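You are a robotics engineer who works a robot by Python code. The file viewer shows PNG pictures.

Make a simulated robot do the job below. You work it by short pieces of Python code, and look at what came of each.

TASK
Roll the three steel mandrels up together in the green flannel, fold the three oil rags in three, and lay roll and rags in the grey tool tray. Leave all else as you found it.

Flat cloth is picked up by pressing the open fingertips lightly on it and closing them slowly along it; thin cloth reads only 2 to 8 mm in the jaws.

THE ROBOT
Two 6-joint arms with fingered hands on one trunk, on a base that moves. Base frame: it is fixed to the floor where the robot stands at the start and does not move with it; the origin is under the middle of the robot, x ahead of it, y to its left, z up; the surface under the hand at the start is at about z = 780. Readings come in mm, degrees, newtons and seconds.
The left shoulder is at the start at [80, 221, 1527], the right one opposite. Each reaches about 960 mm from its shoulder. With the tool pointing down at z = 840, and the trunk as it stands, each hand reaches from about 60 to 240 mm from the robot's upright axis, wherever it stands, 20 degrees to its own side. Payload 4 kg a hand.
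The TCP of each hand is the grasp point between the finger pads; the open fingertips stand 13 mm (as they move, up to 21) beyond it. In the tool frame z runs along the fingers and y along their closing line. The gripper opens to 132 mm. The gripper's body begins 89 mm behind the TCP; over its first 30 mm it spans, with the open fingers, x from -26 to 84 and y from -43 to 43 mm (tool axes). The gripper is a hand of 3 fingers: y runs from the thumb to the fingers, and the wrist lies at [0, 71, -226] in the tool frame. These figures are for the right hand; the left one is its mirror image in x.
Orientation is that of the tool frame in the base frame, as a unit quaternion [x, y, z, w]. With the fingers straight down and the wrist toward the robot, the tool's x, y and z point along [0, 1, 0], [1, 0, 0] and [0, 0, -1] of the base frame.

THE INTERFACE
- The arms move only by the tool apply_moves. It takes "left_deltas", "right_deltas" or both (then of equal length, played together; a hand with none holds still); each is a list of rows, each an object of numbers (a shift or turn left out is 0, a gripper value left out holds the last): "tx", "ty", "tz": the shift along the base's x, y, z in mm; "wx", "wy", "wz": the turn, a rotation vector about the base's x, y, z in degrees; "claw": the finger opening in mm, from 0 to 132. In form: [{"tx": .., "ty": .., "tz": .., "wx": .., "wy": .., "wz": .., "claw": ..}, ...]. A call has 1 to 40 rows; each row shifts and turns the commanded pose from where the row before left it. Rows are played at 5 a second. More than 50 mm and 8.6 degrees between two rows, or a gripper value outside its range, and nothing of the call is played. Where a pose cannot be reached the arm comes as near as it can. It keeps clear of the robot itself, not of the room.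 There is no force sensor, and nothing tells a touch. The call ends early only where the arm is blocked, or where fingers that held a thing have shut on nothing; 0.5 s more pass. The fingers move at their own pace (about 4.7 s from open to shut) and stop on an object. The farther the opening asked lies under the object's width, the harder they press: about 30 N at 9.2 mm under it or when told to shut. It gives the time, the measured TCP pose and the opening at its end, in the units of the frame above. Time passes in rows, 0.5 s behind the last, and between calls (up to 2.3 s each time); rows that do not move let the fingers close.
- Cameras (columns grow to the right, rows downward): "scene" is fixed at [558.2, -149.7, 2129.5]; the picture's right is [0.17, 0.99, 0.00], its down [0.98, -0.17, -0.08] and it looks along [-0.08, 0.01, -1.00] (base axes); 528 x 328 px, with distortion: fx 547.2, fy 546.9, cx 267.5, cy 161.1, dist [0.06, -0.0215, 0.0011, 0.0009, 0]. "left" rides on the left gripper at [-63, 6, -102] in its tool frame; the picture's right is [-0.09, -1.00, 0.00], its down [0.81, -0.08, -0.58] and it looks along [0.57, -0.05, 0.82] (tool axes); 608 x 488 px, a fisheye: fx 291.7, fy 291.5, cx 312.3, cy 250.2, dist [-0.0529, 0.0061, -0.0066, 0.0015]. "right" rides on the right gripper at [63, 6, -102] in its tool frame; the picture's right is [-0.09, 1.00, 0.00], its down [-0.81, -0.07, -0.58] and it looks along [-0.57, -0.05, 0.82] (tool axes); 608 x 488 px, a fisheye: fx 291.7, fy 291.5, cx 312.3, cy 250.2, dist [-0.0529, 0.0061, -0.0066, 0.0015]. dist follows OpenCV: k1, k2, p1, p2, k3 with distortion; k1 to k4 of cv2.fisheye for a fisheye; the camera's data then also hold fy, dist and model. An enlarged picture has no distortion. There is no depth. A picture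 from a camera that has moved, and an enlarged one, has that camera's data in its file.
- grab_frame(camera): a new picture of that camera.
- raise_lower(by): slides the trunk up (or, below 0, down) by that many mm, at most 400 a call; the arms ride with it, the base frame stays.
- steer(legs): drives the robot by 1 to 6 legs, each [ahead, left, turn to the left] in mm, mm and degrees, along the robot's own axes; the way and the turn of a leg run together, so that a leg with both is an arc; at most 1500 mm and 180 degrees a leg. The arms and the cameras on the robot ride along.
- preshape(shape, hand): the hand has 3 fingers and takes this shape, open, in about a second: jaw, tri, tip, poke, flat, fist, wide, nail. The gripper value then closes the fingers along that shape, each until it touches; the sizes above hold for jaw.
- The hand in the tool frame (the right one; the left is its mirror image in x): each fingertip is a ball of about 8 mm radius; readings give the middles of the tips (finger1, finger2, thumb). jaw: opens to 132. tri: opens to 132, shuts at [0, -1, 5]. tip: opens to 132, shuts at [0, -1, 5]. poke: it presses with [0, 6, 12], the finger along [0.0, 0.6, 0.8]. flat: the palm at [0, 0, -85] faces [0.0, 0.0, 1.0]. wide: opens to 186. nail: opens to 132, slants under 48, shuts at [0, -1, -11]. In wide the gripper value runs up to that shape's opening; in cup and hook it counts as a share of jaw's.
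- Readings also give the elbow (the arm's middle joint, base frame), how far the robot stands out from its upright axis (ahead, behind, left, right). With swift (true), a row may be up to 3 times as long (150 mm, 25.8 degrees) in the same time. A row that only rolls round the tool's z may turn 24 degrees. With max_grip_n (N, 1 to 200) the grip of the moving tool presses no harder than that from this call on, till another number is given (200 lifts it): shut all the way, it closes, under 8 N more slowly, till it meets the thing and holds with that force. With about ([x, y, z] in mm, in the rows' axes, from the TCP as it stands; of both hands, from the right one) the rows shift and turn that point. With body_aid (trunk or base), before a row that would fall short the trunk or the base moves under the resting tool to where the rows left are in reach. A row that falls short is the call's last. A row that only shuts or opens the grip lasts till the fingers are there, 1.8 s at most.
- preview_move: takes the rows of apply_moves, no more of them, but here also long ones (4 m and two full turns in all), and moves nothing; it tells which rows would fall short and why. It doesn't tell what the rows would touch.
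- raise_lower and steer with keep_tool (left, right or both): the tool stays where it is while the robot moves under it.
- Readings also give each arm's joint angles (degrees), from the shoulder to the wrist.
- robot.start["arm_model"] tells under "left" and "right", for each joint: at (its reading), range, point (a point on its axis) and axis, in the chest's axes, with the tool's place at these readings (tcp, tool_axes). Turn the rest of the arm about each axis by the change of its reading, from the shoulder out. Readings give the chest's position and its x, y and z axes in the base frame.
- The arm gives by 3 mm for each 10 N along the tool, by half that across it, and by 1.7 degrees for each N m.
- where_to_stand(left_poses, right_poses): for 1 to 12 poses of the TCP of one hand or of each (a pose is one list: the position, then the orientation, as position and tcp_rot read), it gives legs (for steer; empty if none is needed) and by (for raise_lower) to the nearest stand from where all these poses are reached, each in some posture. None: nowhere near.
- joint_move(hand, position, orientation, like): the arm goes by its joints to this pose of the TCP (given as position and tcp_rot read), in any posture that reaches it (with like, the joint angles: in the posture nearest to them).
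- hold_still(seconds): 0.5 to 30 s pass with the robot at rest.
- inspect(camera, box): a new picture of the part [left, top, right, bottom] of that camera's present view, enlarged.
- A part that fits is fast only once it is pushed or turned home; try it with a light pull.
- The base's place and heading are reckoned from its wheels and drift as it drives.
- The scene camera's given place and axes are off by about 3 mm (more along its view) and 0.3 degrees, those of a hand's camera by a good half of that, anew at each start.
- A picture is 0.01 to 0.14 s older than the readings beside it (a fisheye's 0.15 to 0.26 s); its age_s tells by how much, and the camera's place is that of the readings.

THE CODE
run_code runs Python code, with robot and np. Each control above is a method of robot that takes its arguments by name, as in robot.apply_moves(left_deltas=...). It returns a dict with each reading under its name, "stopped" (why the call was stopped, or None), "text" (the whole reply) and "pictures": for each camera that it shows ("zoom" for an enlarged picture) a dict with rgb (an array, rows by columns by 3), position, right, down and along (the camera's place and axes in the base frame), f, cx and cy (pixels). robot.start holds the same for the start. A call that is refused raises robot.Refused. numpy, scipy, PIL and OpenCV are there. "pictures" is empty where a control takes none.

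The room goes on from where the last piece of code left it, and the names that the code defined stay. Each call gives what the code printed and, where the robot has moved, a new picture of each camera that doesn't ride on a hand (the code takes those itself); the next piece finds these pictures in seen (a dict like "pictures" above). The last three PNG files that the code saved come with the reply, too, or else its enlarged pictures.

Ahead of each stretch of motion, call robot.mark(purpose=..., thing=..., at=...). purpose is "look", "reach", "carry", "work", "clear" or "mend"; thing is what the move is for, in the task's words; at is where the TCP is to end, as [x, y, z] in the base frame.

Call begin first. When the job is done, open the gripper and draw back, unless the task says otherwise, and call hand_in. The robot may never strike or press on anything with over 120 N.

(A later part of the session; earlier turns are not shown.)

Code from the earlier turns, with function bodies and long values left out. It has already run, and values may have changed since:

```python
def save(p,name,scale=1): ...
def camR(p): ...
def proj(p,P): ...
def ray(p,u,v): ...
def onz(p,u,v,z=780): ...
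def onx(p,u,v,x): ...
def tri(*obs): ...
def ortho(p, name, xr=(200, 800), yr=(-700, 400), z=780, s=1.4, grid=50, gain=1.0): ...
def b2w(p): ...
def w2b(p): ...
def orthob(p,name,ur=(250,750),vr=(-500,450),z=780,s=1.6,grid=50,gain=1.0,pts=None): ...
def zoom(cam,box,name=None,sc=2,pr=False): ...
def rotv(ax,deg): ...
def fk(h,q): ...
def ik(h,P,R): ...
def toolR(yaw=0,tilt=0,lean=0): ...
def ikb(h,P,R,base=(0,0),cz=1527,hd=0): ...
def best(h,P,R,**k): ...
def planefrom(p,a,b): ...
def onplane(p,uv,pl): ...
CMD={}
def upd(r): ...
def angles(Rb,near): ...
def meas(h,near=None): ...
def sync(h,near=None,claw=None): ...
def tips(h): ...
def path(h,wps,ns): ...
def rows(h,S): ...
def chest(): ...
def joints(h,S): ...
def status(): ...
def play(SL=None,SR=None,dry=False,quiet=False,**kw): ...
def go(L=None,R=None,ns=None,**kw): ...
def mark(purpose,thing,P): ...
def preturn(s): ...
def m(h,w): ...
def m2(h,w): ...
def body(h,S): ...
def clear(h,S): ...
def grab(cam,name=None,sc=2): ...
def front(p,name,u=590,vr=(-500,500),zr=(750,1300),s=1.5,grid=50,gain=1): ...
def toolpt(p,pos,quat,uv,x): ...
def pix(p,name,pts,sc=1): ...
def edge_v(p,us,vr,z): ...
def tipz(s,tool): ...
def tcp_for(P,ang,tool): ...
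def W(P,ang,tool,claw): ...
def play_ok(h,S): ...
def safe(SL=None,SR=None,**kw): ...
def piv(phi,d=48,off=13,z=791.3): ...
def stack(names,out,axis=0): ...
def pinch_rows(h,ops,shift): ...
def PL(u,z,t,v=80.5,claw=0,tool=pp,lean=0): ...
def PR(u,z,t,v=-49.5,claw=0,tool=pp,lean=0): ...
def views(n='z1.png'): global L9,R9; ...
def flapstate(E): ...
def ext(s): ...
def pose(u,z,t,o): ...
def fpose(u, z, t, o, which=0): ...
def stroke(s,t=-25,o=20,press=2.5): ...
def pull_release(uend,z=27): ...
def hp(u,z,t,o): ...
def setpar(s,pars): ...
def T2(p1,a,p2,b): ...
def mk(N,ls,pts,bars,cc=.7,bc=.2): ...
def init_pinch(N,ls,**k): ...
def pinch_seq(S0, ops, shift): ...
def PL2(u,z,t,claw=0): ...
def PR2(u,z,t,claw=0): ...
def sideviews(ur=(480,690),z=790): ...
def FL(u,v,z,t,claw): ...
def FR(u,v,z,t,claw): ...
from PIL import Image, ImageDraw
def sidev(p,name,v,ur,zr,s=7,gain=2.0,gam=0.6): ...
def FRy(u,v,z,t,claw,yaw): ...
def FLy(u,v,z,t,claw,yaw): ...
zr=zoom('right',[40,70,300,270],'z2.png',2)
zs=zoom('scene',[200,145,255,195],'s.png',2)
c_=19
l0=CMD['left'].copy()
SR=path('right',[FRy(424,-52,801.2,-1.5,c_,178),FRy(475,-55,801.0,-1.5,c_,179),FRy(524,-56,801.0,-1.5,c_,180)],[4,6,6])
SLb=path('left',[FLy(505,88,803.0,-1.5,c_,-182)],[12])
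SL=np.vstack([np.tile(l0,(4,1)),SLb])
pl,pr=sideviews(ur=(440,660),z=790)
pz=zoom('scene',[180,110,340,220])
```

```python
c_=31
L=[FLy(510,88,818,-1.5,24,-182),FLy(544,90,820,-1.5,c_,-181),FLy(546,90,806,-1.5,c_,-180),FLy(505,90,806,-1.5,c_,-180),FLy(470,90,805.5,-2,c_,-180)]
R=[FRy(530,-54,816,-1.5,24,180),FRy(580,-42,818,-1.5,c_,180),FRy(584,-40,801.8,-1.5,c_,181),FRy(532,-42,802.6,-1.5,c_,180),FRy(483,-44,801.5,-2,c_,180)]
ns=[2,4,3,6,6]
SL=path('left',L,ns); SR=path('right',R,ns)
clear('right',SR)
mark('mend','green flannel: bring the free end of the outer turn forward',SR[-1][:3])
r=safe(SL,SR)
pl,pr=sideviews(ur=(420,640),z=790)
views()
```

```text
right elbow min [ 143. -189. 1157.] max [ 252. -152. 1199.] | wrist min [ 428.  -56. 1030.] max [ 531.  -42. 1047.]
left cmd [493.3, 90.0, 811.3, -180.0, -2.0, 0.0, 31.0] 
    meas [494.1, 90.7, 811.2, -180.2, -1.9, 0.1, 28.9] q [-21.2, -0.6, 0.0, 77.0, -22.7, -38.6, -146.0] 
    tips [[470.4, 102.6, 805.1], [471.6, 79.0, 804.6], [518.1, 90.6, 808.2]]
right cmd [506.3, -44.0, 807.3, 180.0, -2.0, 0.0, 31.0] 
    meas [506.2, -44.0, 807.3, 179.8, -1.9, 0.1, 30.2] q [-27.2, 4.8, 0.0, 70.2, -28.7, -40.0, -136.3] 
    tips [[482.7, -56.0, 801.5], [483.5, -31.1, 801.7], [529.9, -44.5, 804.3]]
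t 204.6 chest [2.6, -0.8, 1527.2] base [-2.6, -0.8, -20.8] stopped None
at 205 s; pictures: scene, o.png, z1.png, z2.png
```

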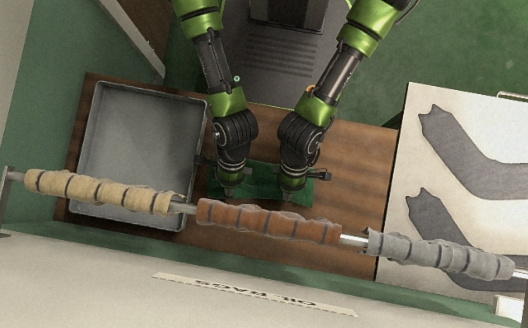

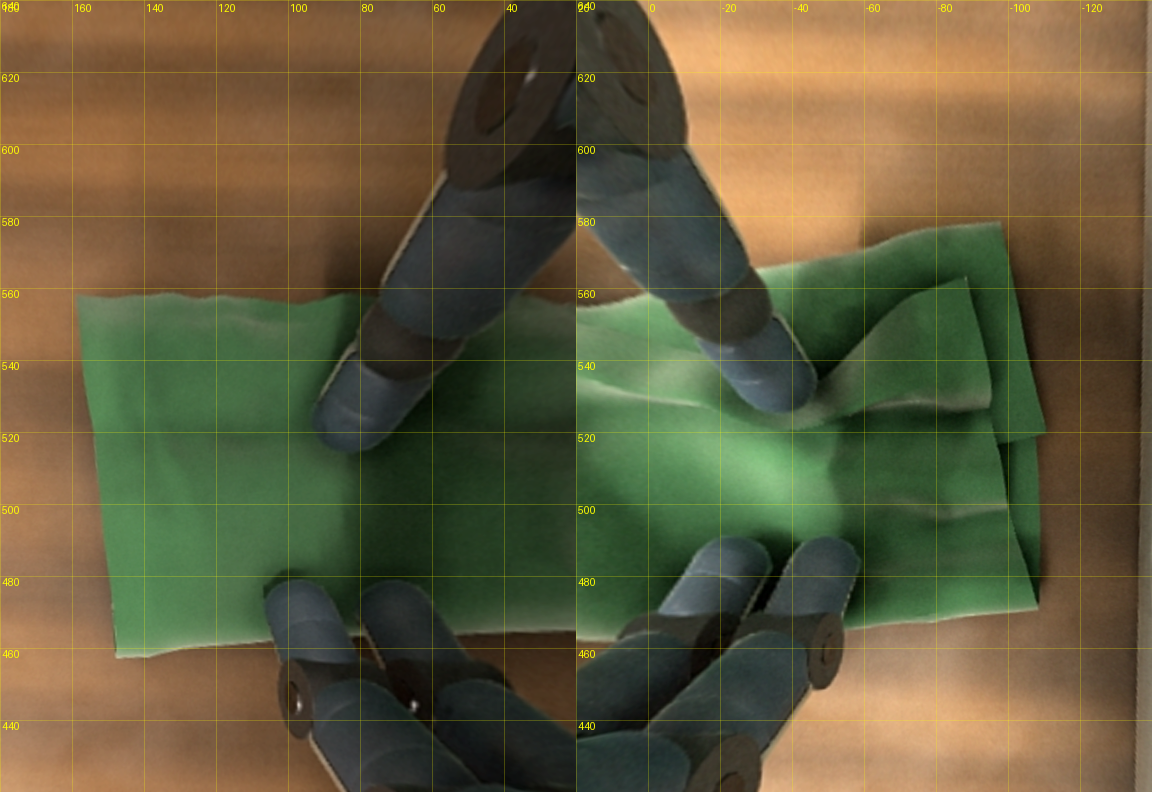

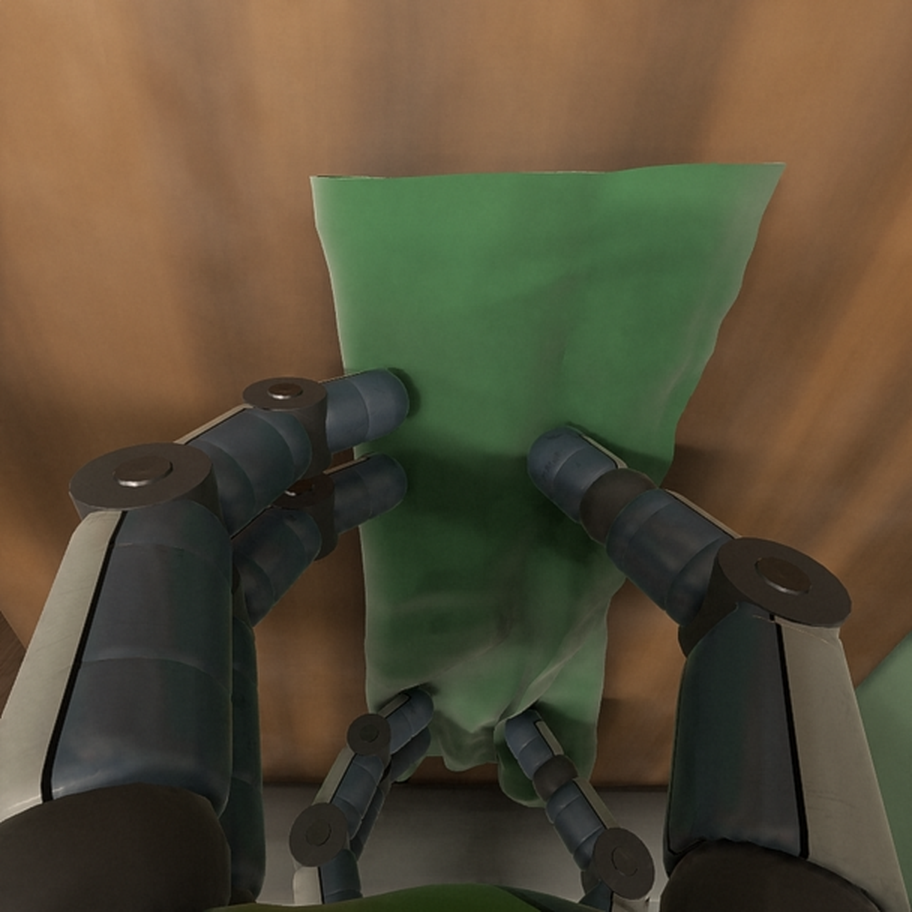

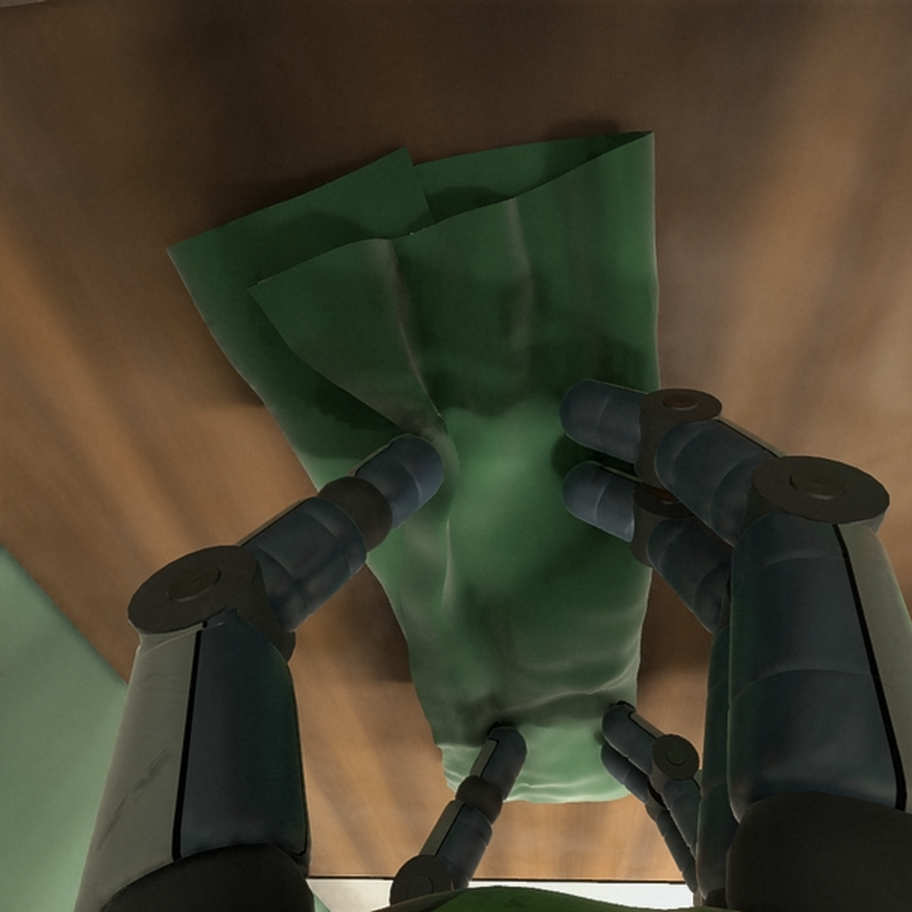

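```python
status()
pl=grab('left'); pr=grab('right')
orthob(pl,'ol.png',ur=(440,600),vr=(-130,180),z=797,s=3.6,grid=20,gain=1.4)
orthob(pr,'or.png',ur=(440,600),vr=(-130,180),z=797,s=3.6,grid=20,gain=1.7)
stack(['ol.png','or.png'],'o.png',0)
zs=zoom('scene',[195,140,325,210],'s.png',2)
zr=zoom('right',[150,130,400,330],'z2.png',2)
```

```text
left cmd [493.3, 90.0, 811.3, -180.0, -2.0, 0.0, 31.0] 
    meas [494.1, 90.7, 811.2, -180.2, -1.9, 0.1, 28.9] q [-21.2, -0.6, 0.0, 77.0, -22.7, -38.6, -146.0] 
    tips [[470.4, 102.6, 805.1], [471.6, 79.0, 804.6], [518.1, 90.6, 808.2]]
right cmd [506.3, -44.0, 807.3, 180.0, -2.0, 0.0, 31.0] 
    meas [506.2, -44.0, 807.3, 179.8, -1.9, 0.1, 30.2] q [-27.2, 4.8, 0.0, 70.2, -28.7, -40.0, -136.3] 
    tips [[482.7, -56.0, 801.5], [483.5, -31.1, 801.7], [529.9, -44.5, 804.3]]
t 204.6 chest [2.6, -0.8, 1527.2] base [-2.6, -0.8, -20.8] stopped None
at 205 s; pictures: o.png, s.png, z2.png
```

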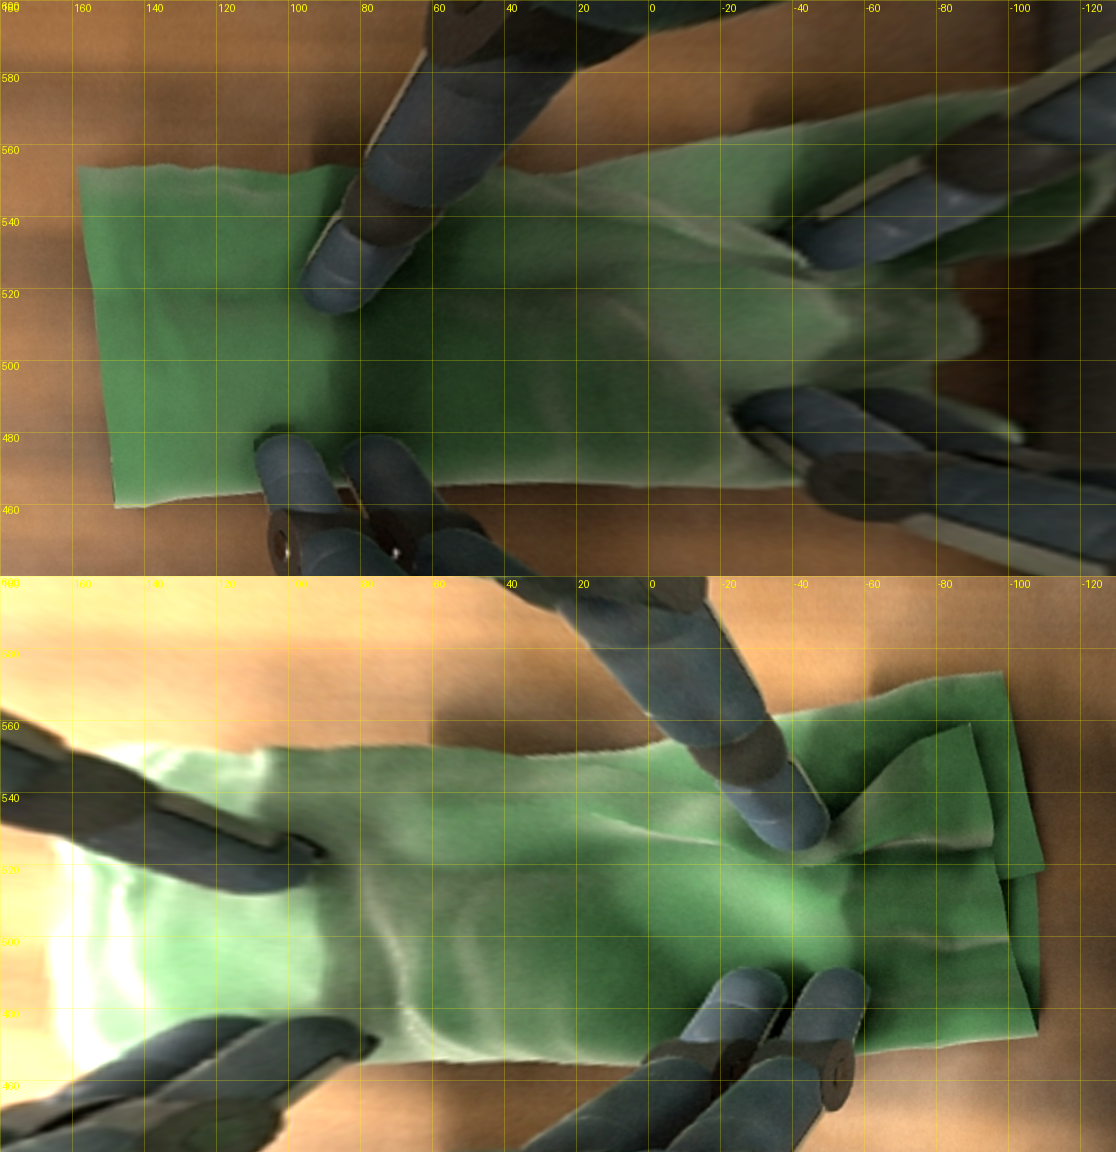

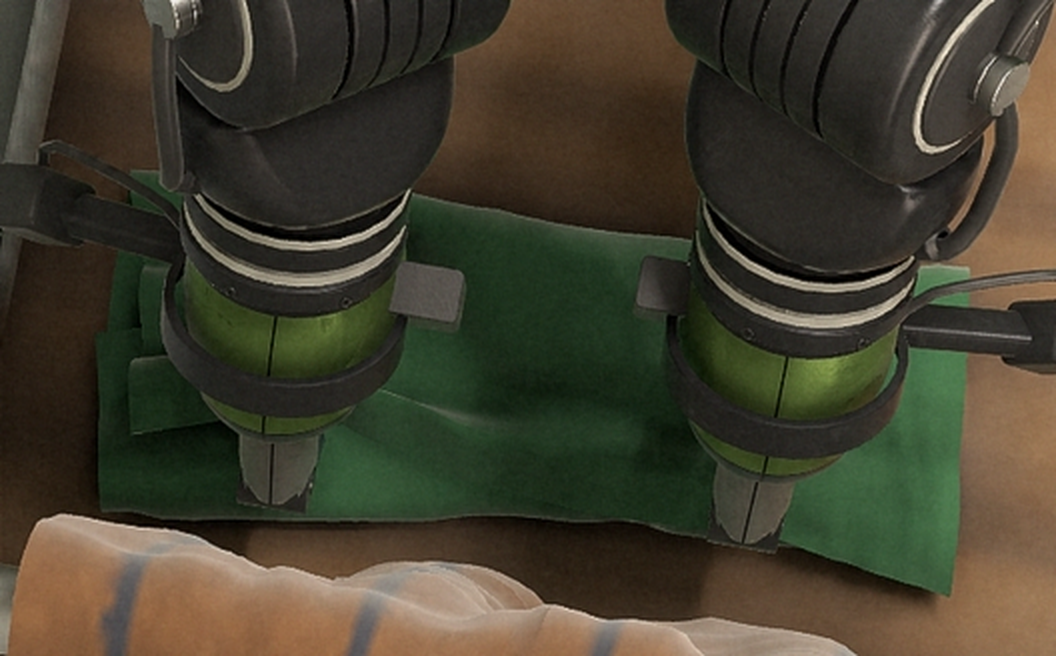

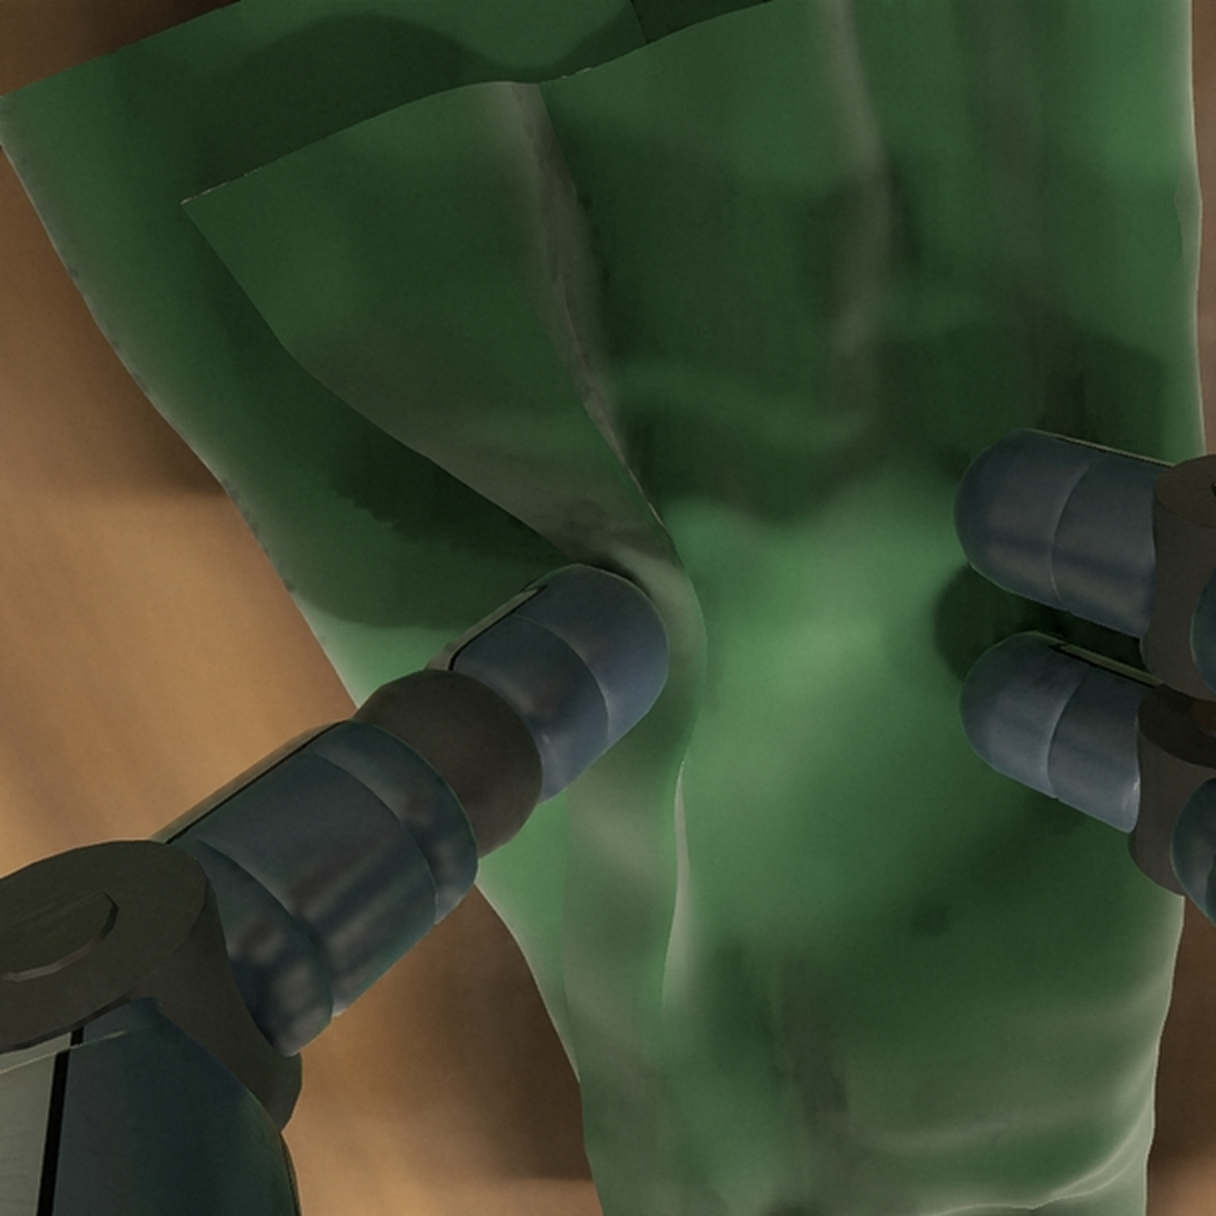

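```python
c_=31
L0=FLy(500,90,804.3,-1.5,c_,-180)
SLa=path('left',[FLy(476,90,813,-2,c_,-180),FLy(499,90,813,-1.5,c_,-180),L0],[2,3,2])
ops=[27,23,19,15,12,0,0,0]
SL=np.vstack([SLa,pinch_seq(L0,ops,0.9)])
R0=CMD['right'].copy(); Rp=pinch_seq(R0,ops,-0.85)
Rp[:,2]+=np.array([0.3,0.8,1.3,1.8,2.2,2.5,2.5,2.5])
SR=np.vstack([np.tile(R0,(len(SLa),1)),Rp])
mark('mend','green flannel: pinch the free end of the outer turn',SL[-1][:3])
r=safe(SL,SR,max_grip_n=20)
views()
```

```text
left cmd [511.2, 90.0, 809.9, -180.0, -1.5, 0.0, 0.0] 
    meas [512.0, 90.4, 810.2, -180.2, -1.4, 0.2, 7.6] q [-20.1, 2.4, 0.0, 73.6, -21.2, -38.2, -147.8] 
    tips [[505.0, 102.7, 807.0], [505.9, 79.0, 806.8], [516.8, 90.4, 810.0]]
right cmd [517.8, -44.0, 809.8, 180.0, -2.0, 0.0, 0.0] 
    meas [517.5, -43.3, 810.0, 179.8, -1.9, 0.1, 3.8] q [-26.6, 6.3, 0.0, 68.8, -28.1, -39.8, -137.3] 
    tips [[514.3, -54.8, 808.1], [514.6, -31.5, 808.2], [519.2, -43.2, 810.9]]
t 208.2 chest [2.8, -0.9, 1527.2] base [-2.6, -0.8, -20.8] stopped None
at 208 s; pictures: scene, z1.png, z2.png
```

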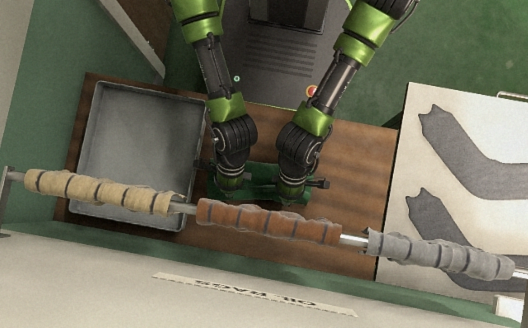

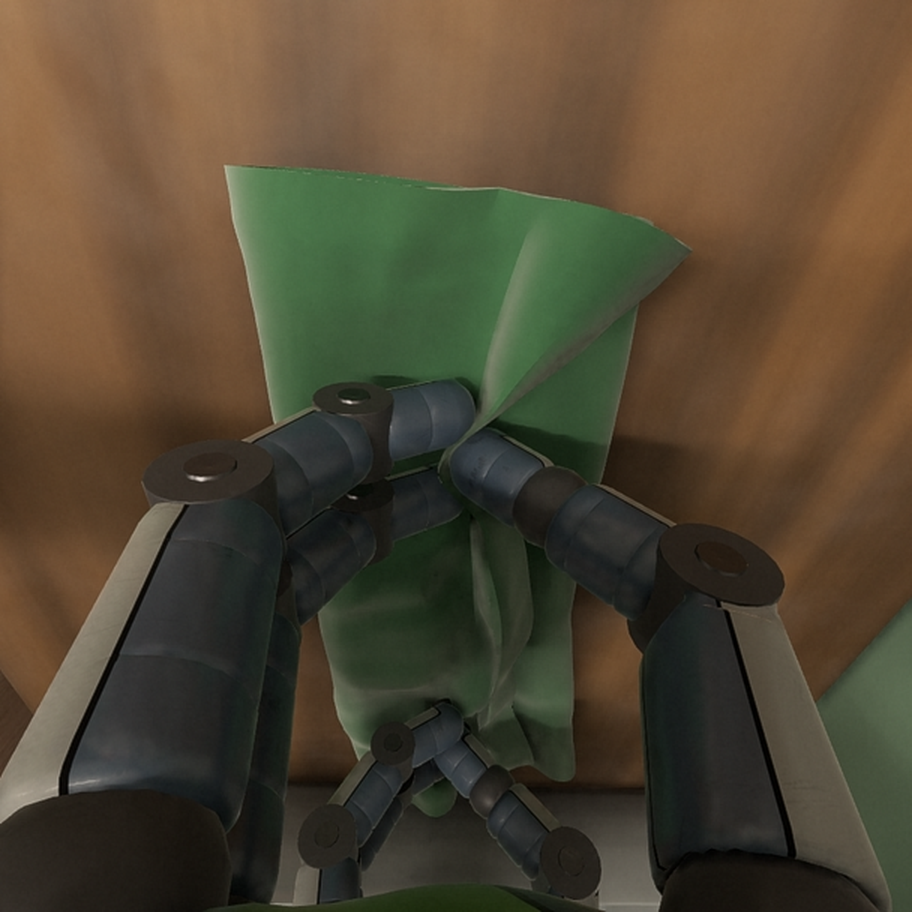

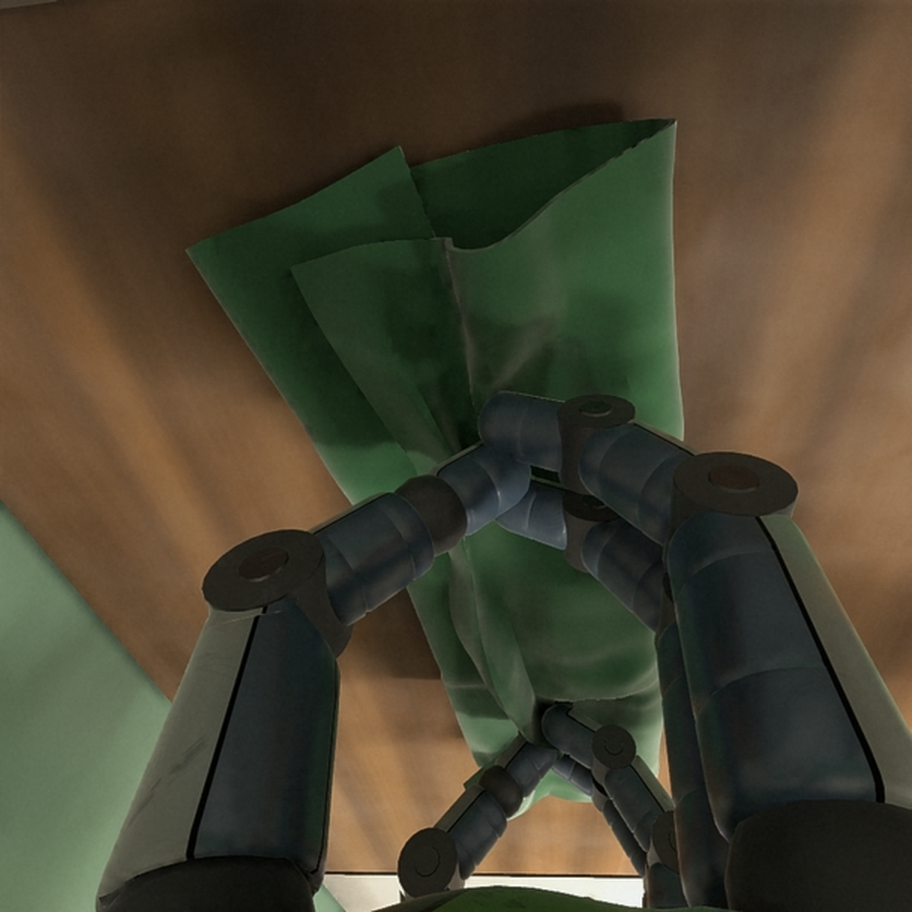

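```python
l0=CMD['left'].copy(); r0=CMD['right'].copy()
SL=path('left',[l0+[-10,0,30,0,0,0,0]],[4]); SR=path('right',[r0+[-12,0,30,0,0,0,0]],[4])
mark('mend','green flannel: lift the outer turn off the inner one',SL[-1][:3])
r=safe(SL,SR)
views()
pl,pr=sideviews(ur=(430,620),z=795)
```

```text
left cmd [501.2, 90.0, 839.9, -180.0, -1.5, 0.0, 0.0] 
    meas [502.2, 90.7, 840.4, -180.2, -1.4, 0.2, 7.6] q [-20.5, -0.6, 0.0, 82.3, -19.4, -43.7, -150.1] 
    tips [[495.2, 103.0, 837.2], [496.1, 79.2, 837.0], [507.0, 90.7, 840.2]]
right cmd [505.8, -44.0, 839.8, 180.0, -2.0, 0.0, 0.0] 
    meas [505.8, -43.8, 839.8, 179.8, -1.9, 0.1, 1.1] q [-27.3, 3.0, 0.0, 78.1, -25.7, -45.4, -140.3] 
    tips [[503.2, -56.0, 836.6], [503.2, -31.3, 836.6], [506.9, -43.8, 839.4]]
t 209.5 chest [2.7, -0.8, 1527.2] base [-2.6, -0.8, -20.8] stopped None
at 210 s; pictures: scene, ol.png, or.png, o.png
```

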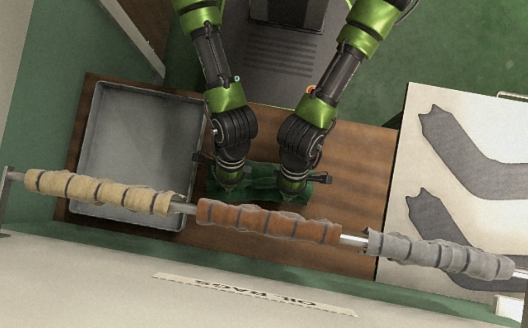

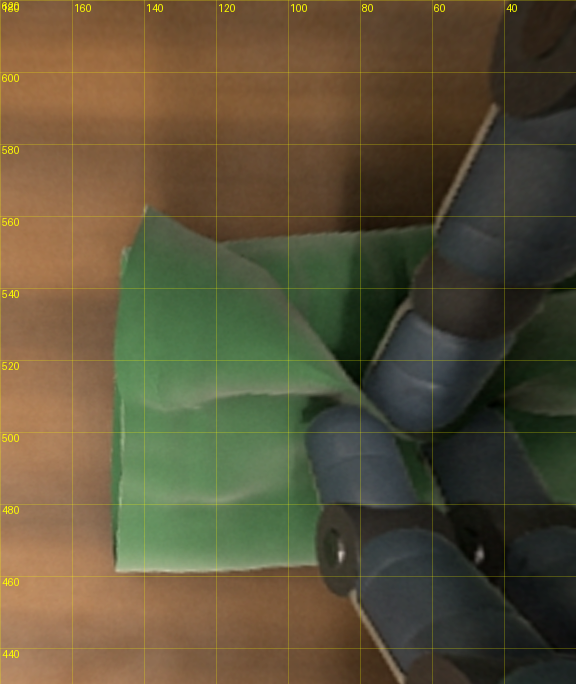

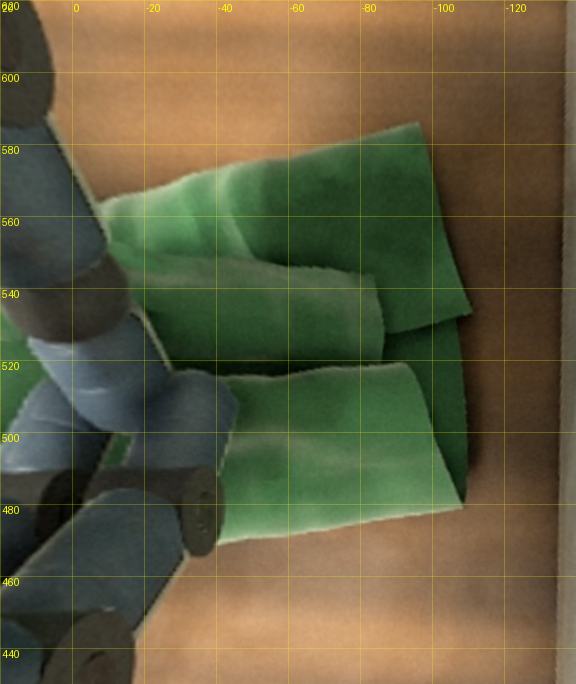

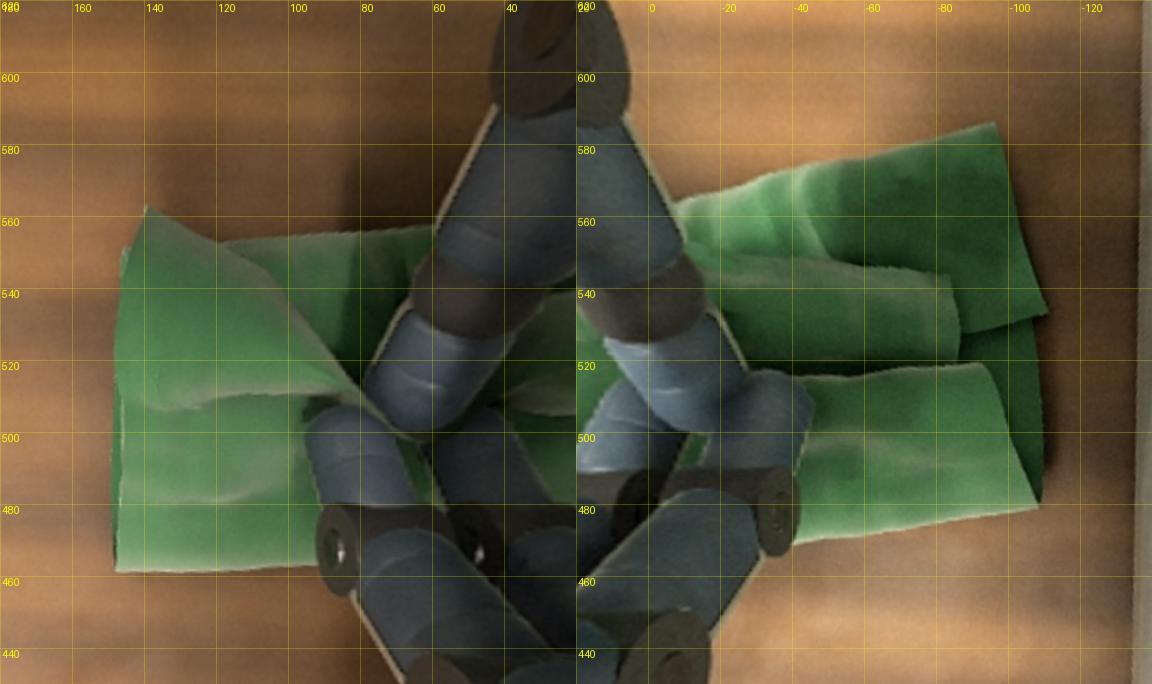

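```python
views()
zs=zoom('scene',[195,140,325,210],'s.png',2)
```

```text
at 210 s; pictures: z1.png, z2.png, s.png
```

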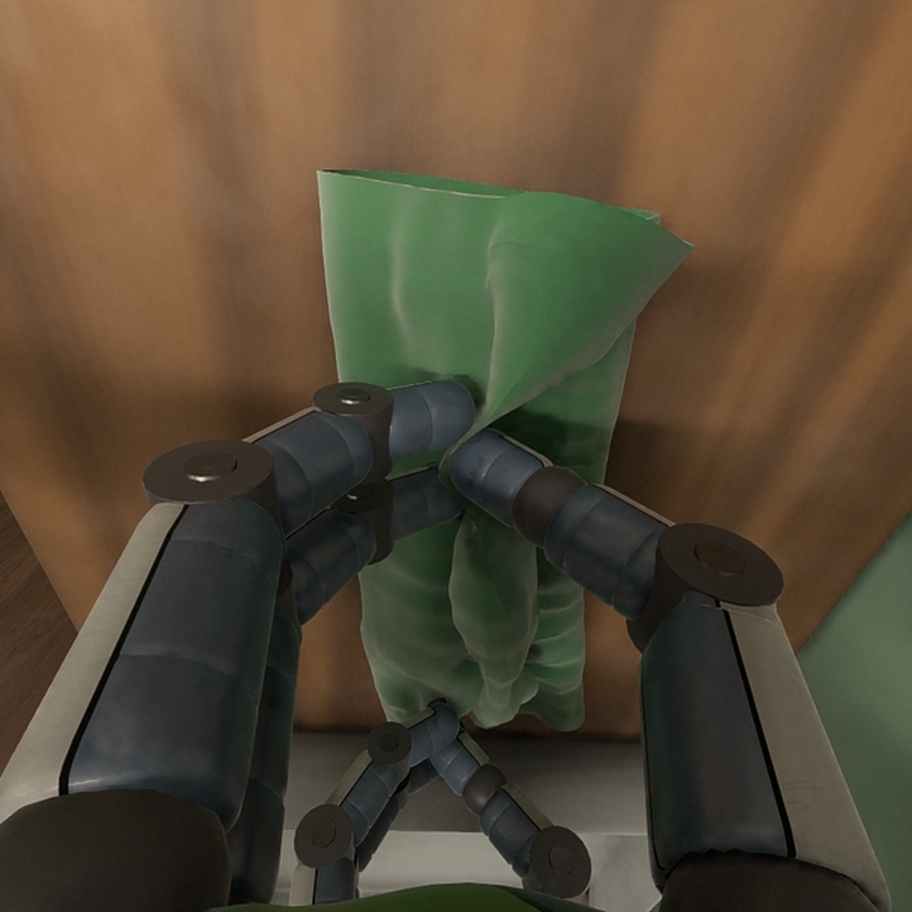

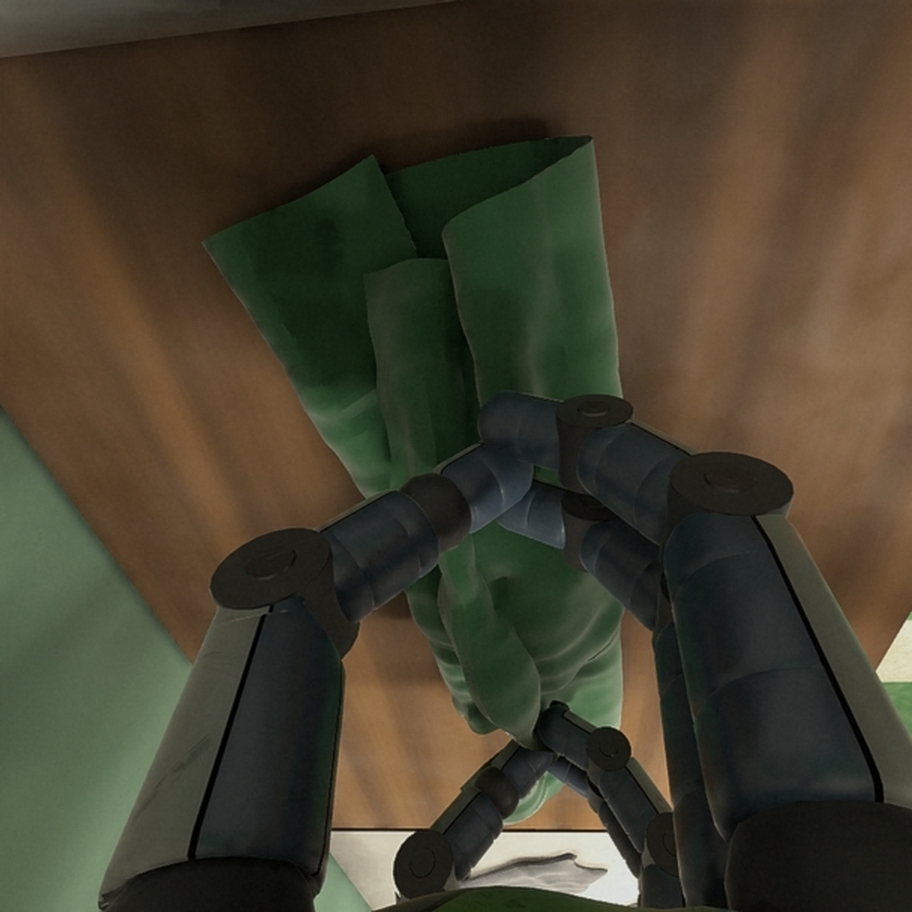

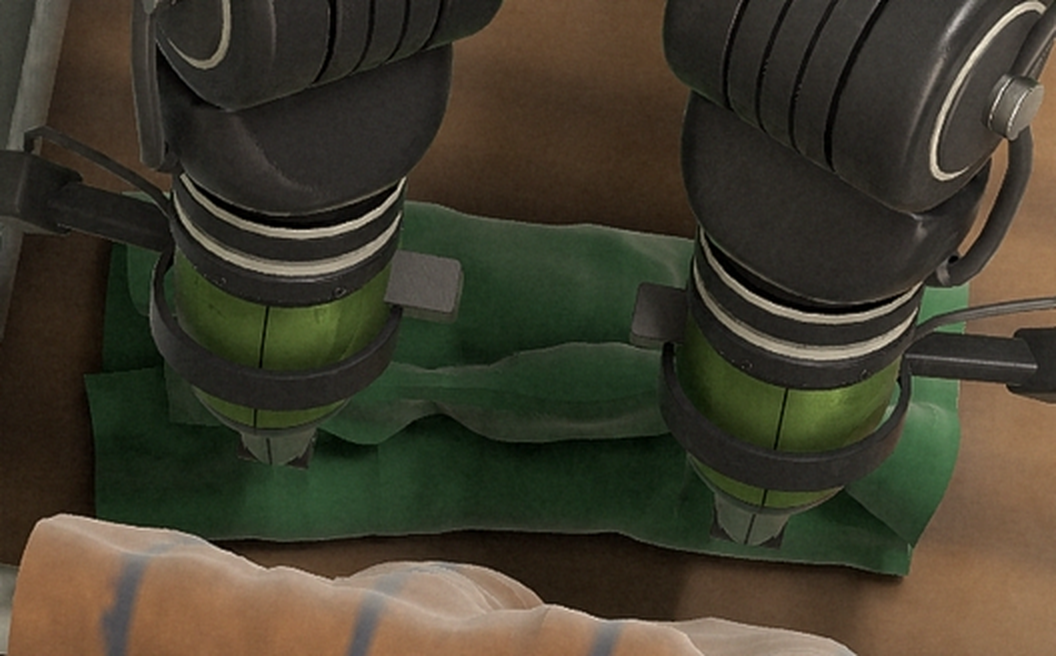

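```python
SL=path('left',[np.array([488,93,868,-180,-1.5,0,0.])],[7]); SR=path('right',[np.array([500,-40,868,180,-2,0,15.]),np.array([498,-36,885,180,-2,0,40.])],[3,4])
mark('mend','green flannel: raise the outer flap for the right hand',SL[-1][:3])
r=safe(SL,SR)
views()
zs=zoom('scene',[195,135,325,210],'s.png',2)
```

```text
left cmd [488.0, 93.0, 868.0, -180.0, -1.5, 0.0, 0.0] 
    meas [488.6, 93.6, 868.3, -180.2, -1.4, 0.2, 7.6] q [-20.9, -3.6, 0.0, 90.3, -18.1, -48.5, -151.9] 
    tips [[481.6, 105.8, 865.1], [482.6, 82.1, 864.9], [493.4, 93.6, 868.1]]
right cmd [498.0, -36.0, 885.0, 180.0, -2.0, 0.0, 40.0] 
    meas [498.1, -35.7, 884.8, 179.8, -1.9, 0.1, 39.4] q [-28.8, 1.0, 0.0, 87.9, -23.9, -53.3, -142.8] 
    tips [[470.6, -47.4, 878.4], [470.6, -23.9, 879.0], [527.8, -35.4, 881.1]]
t 211.5 chest [2.6, -0.7, 1527.2] base [-2.6, -0.8, -20.8] stopped None
at 212 s; pictures: scene, z1.png, z2.png, s.png
```

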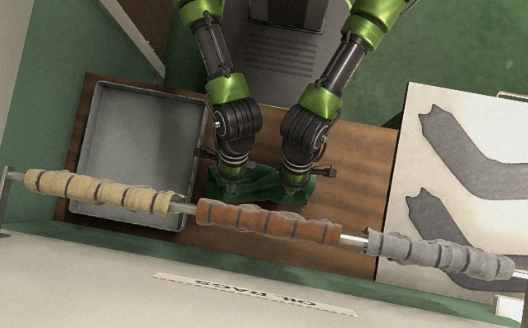

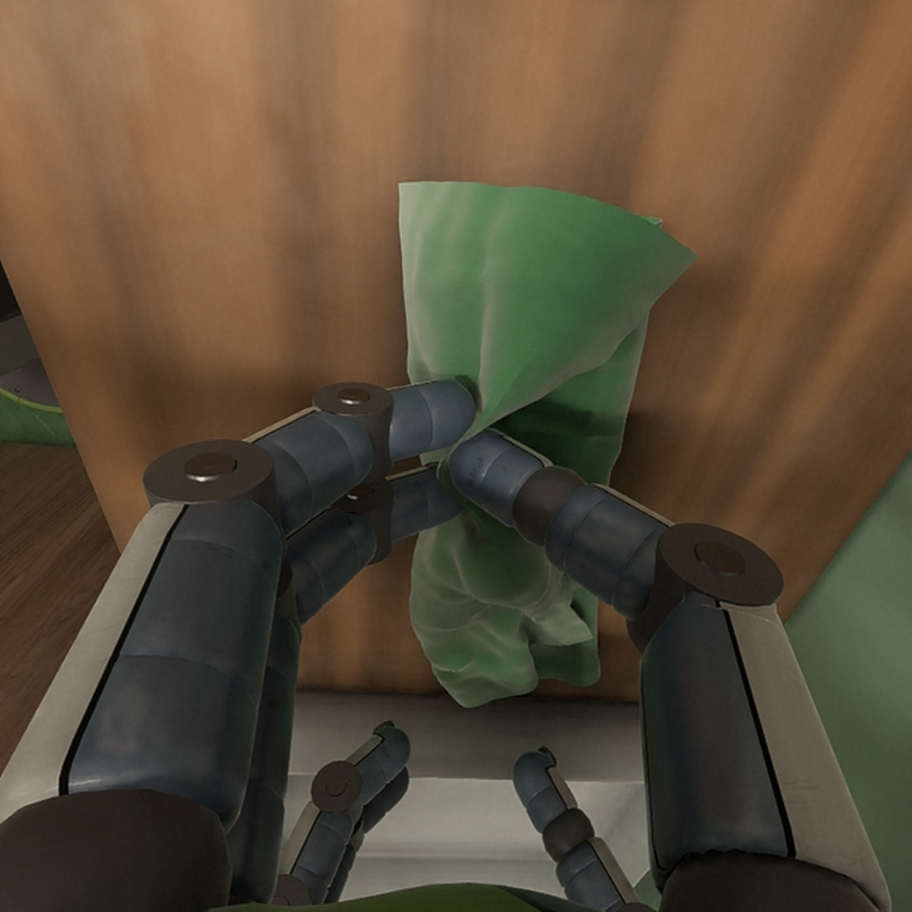

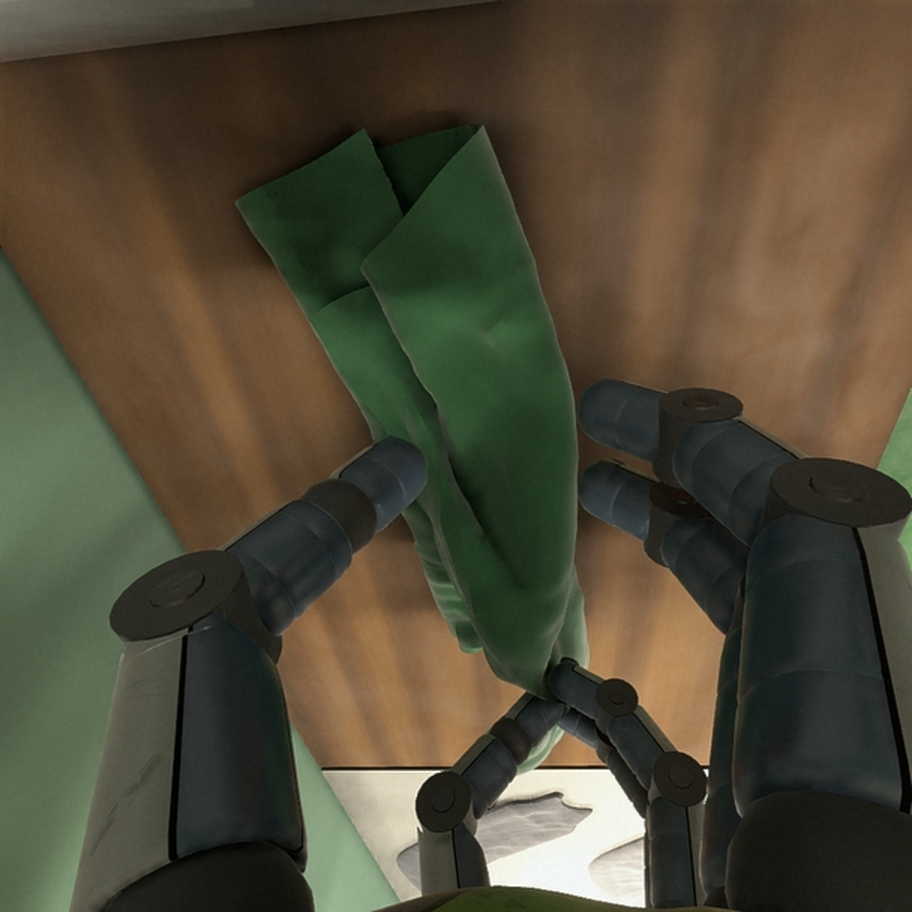

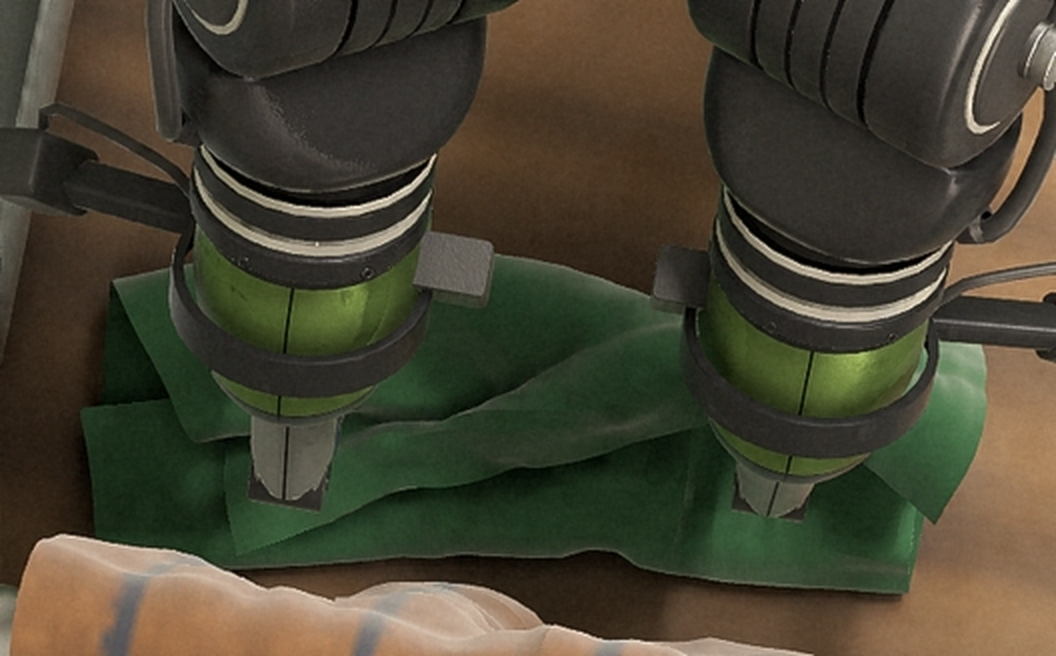

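```python
pr=grab('right'); pl=grab('left')
def overlay(p,pts,name,sc=2,crop=None):
    I=Image.fromarray(np.clip(p['rgb']*1.5,0,255).astype(np.uint8)).resize((p['rgb'].shape[1]*sc,p['rgb'].shape[0]*sc),Image.BICUBIC); d=ImageDraw.Draw(I)
    for P,lab,col in pts:
        q=proj(p,b2w(np.array(P,float)))[0]*sc+ (sc-1)/2
        d.ellipse([q[0]-2,q[1]-2,q[0]+2,q[1]+2],fill=col)
        if lab: d.text((q[0]+4,q[1]-5),lab,fill=col)
    if crop: I=I.crop([c*sc for c in crop])
    I.save(name)
pts=[]
for (x,y),col in zip([(237,553),(400,490),(480,476),(560,462),(350,425),(470,412)],['red','yellow','cyan','magenta','white','orange']):
    for z in (795,805,815,825,835,845):
        P=w2b(onz(zs,x/2,y/2,z)); pts.append((P,str(z),col))
    print((x,y),np.round(P,0))
overlay(pr,pts,'o.png',4,crop=(190,130,430,400))
overlay(pl,pts,'ol.png',4,crop=(230,230,440,420))
```

```text
(237, 553) [578. -48. 845.]
(400, 490) [552.  -5. 845.]
(480, 476) [544.  16. 845.]
(560, 462) [535.  38. 845.]
(350, 425) [536. -23. 845.]
(470, 412) [526.  10. 845.]
at 212 s; pictures: o.png, ol.png
```

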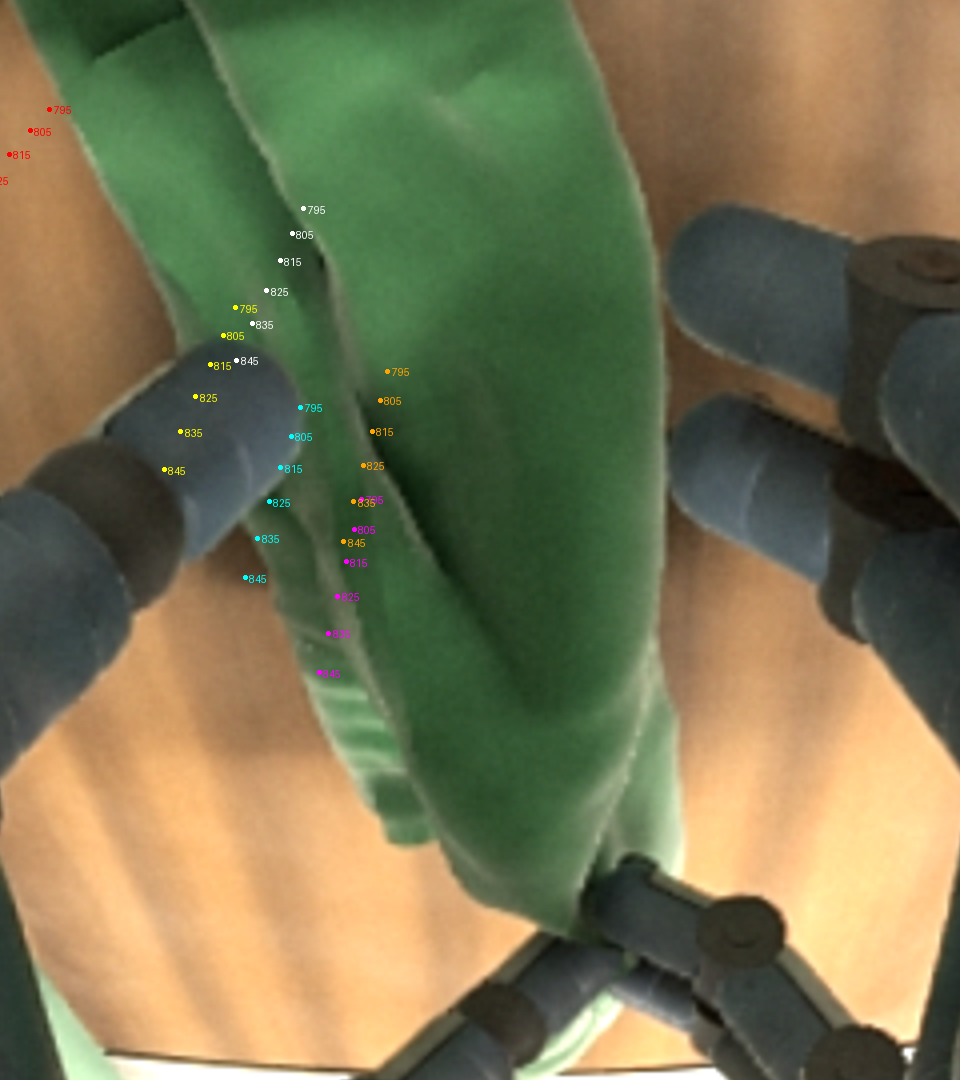

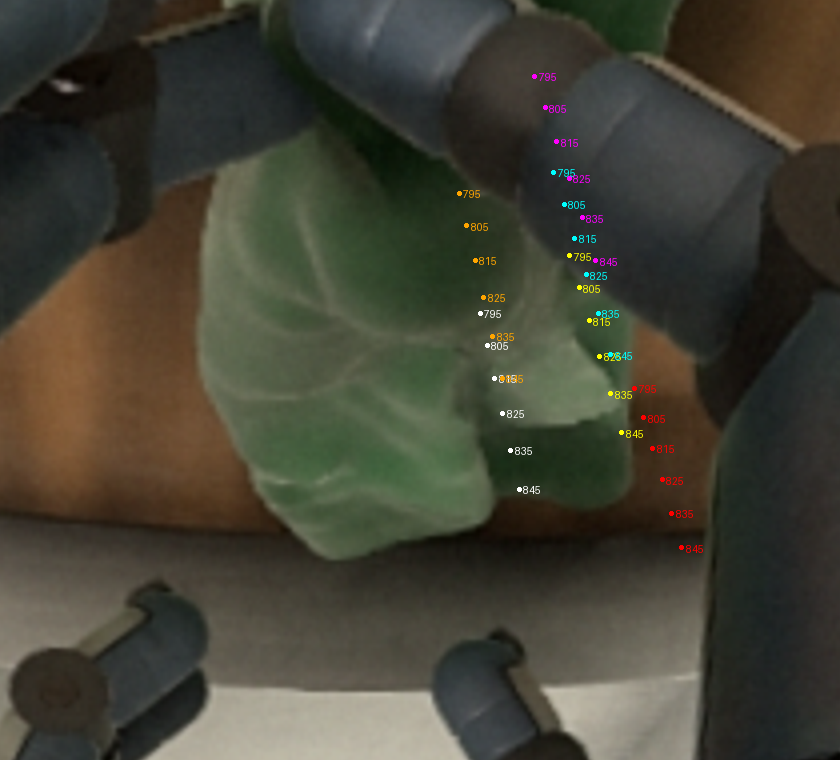

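```python
SL=path('left',[np.array([450,93,858,-180,-1.5,0,0.]),np.array([420,92,830,-180,-1.5,0,0.]),np.array([410,92,808,-180,-1.5,0,0.])],[3,3,3])
SR=path('right',[np.array([520,-45,870,180,-2,0,40.])],[9])
mark('mend','green flannel: open the outer flap',SL[-1][:3])
r=safe(SL,SR)
views()
pz=zoom('scene',[180,105,340,220])
orthob(pz,'s.png',ur=(350,620),vr=(-170,190),z=790,s=2.8,grid=20,gain=1.3)
```

```text
left cmd [410.0, 92.0, 808.0, -180.0, -1.5, 0.0, 0.0] 
    meas [411.7, 92.6, 807.9, -180.2, -1.4, 0.2, 7.6] q [-26.6, -11.6, 0.0, 87.6, -26.7, -40.7, -138.6] 
    tips [[404.8, 104.8, 804.7], [405.7, 81.1, 804.5], [416.5, 92.6, 807.7]]
right cmd [520.0, -45.0, 870.0, 180.0, -2.0, 0.0, 40.0] 
    meas [520.1, -44.6, 869.7, 179.8, -1.7, 0.1, 39.7] q [-26.2, 3.9, 0.0, 82.1, -23.1, -49.5, -144.4] 
    tips [[492.6, -56.3, 863.4], [492.6, -32.8, 863.9], [549.8, -44.3, 865.9]]
t 214.8 chest [2.3, -0.6, 1527.2] base [-2.6, -0.8, -20.8] stopped None
at 215 s; pictures: scene, z1.png, z2.png, s.png
```

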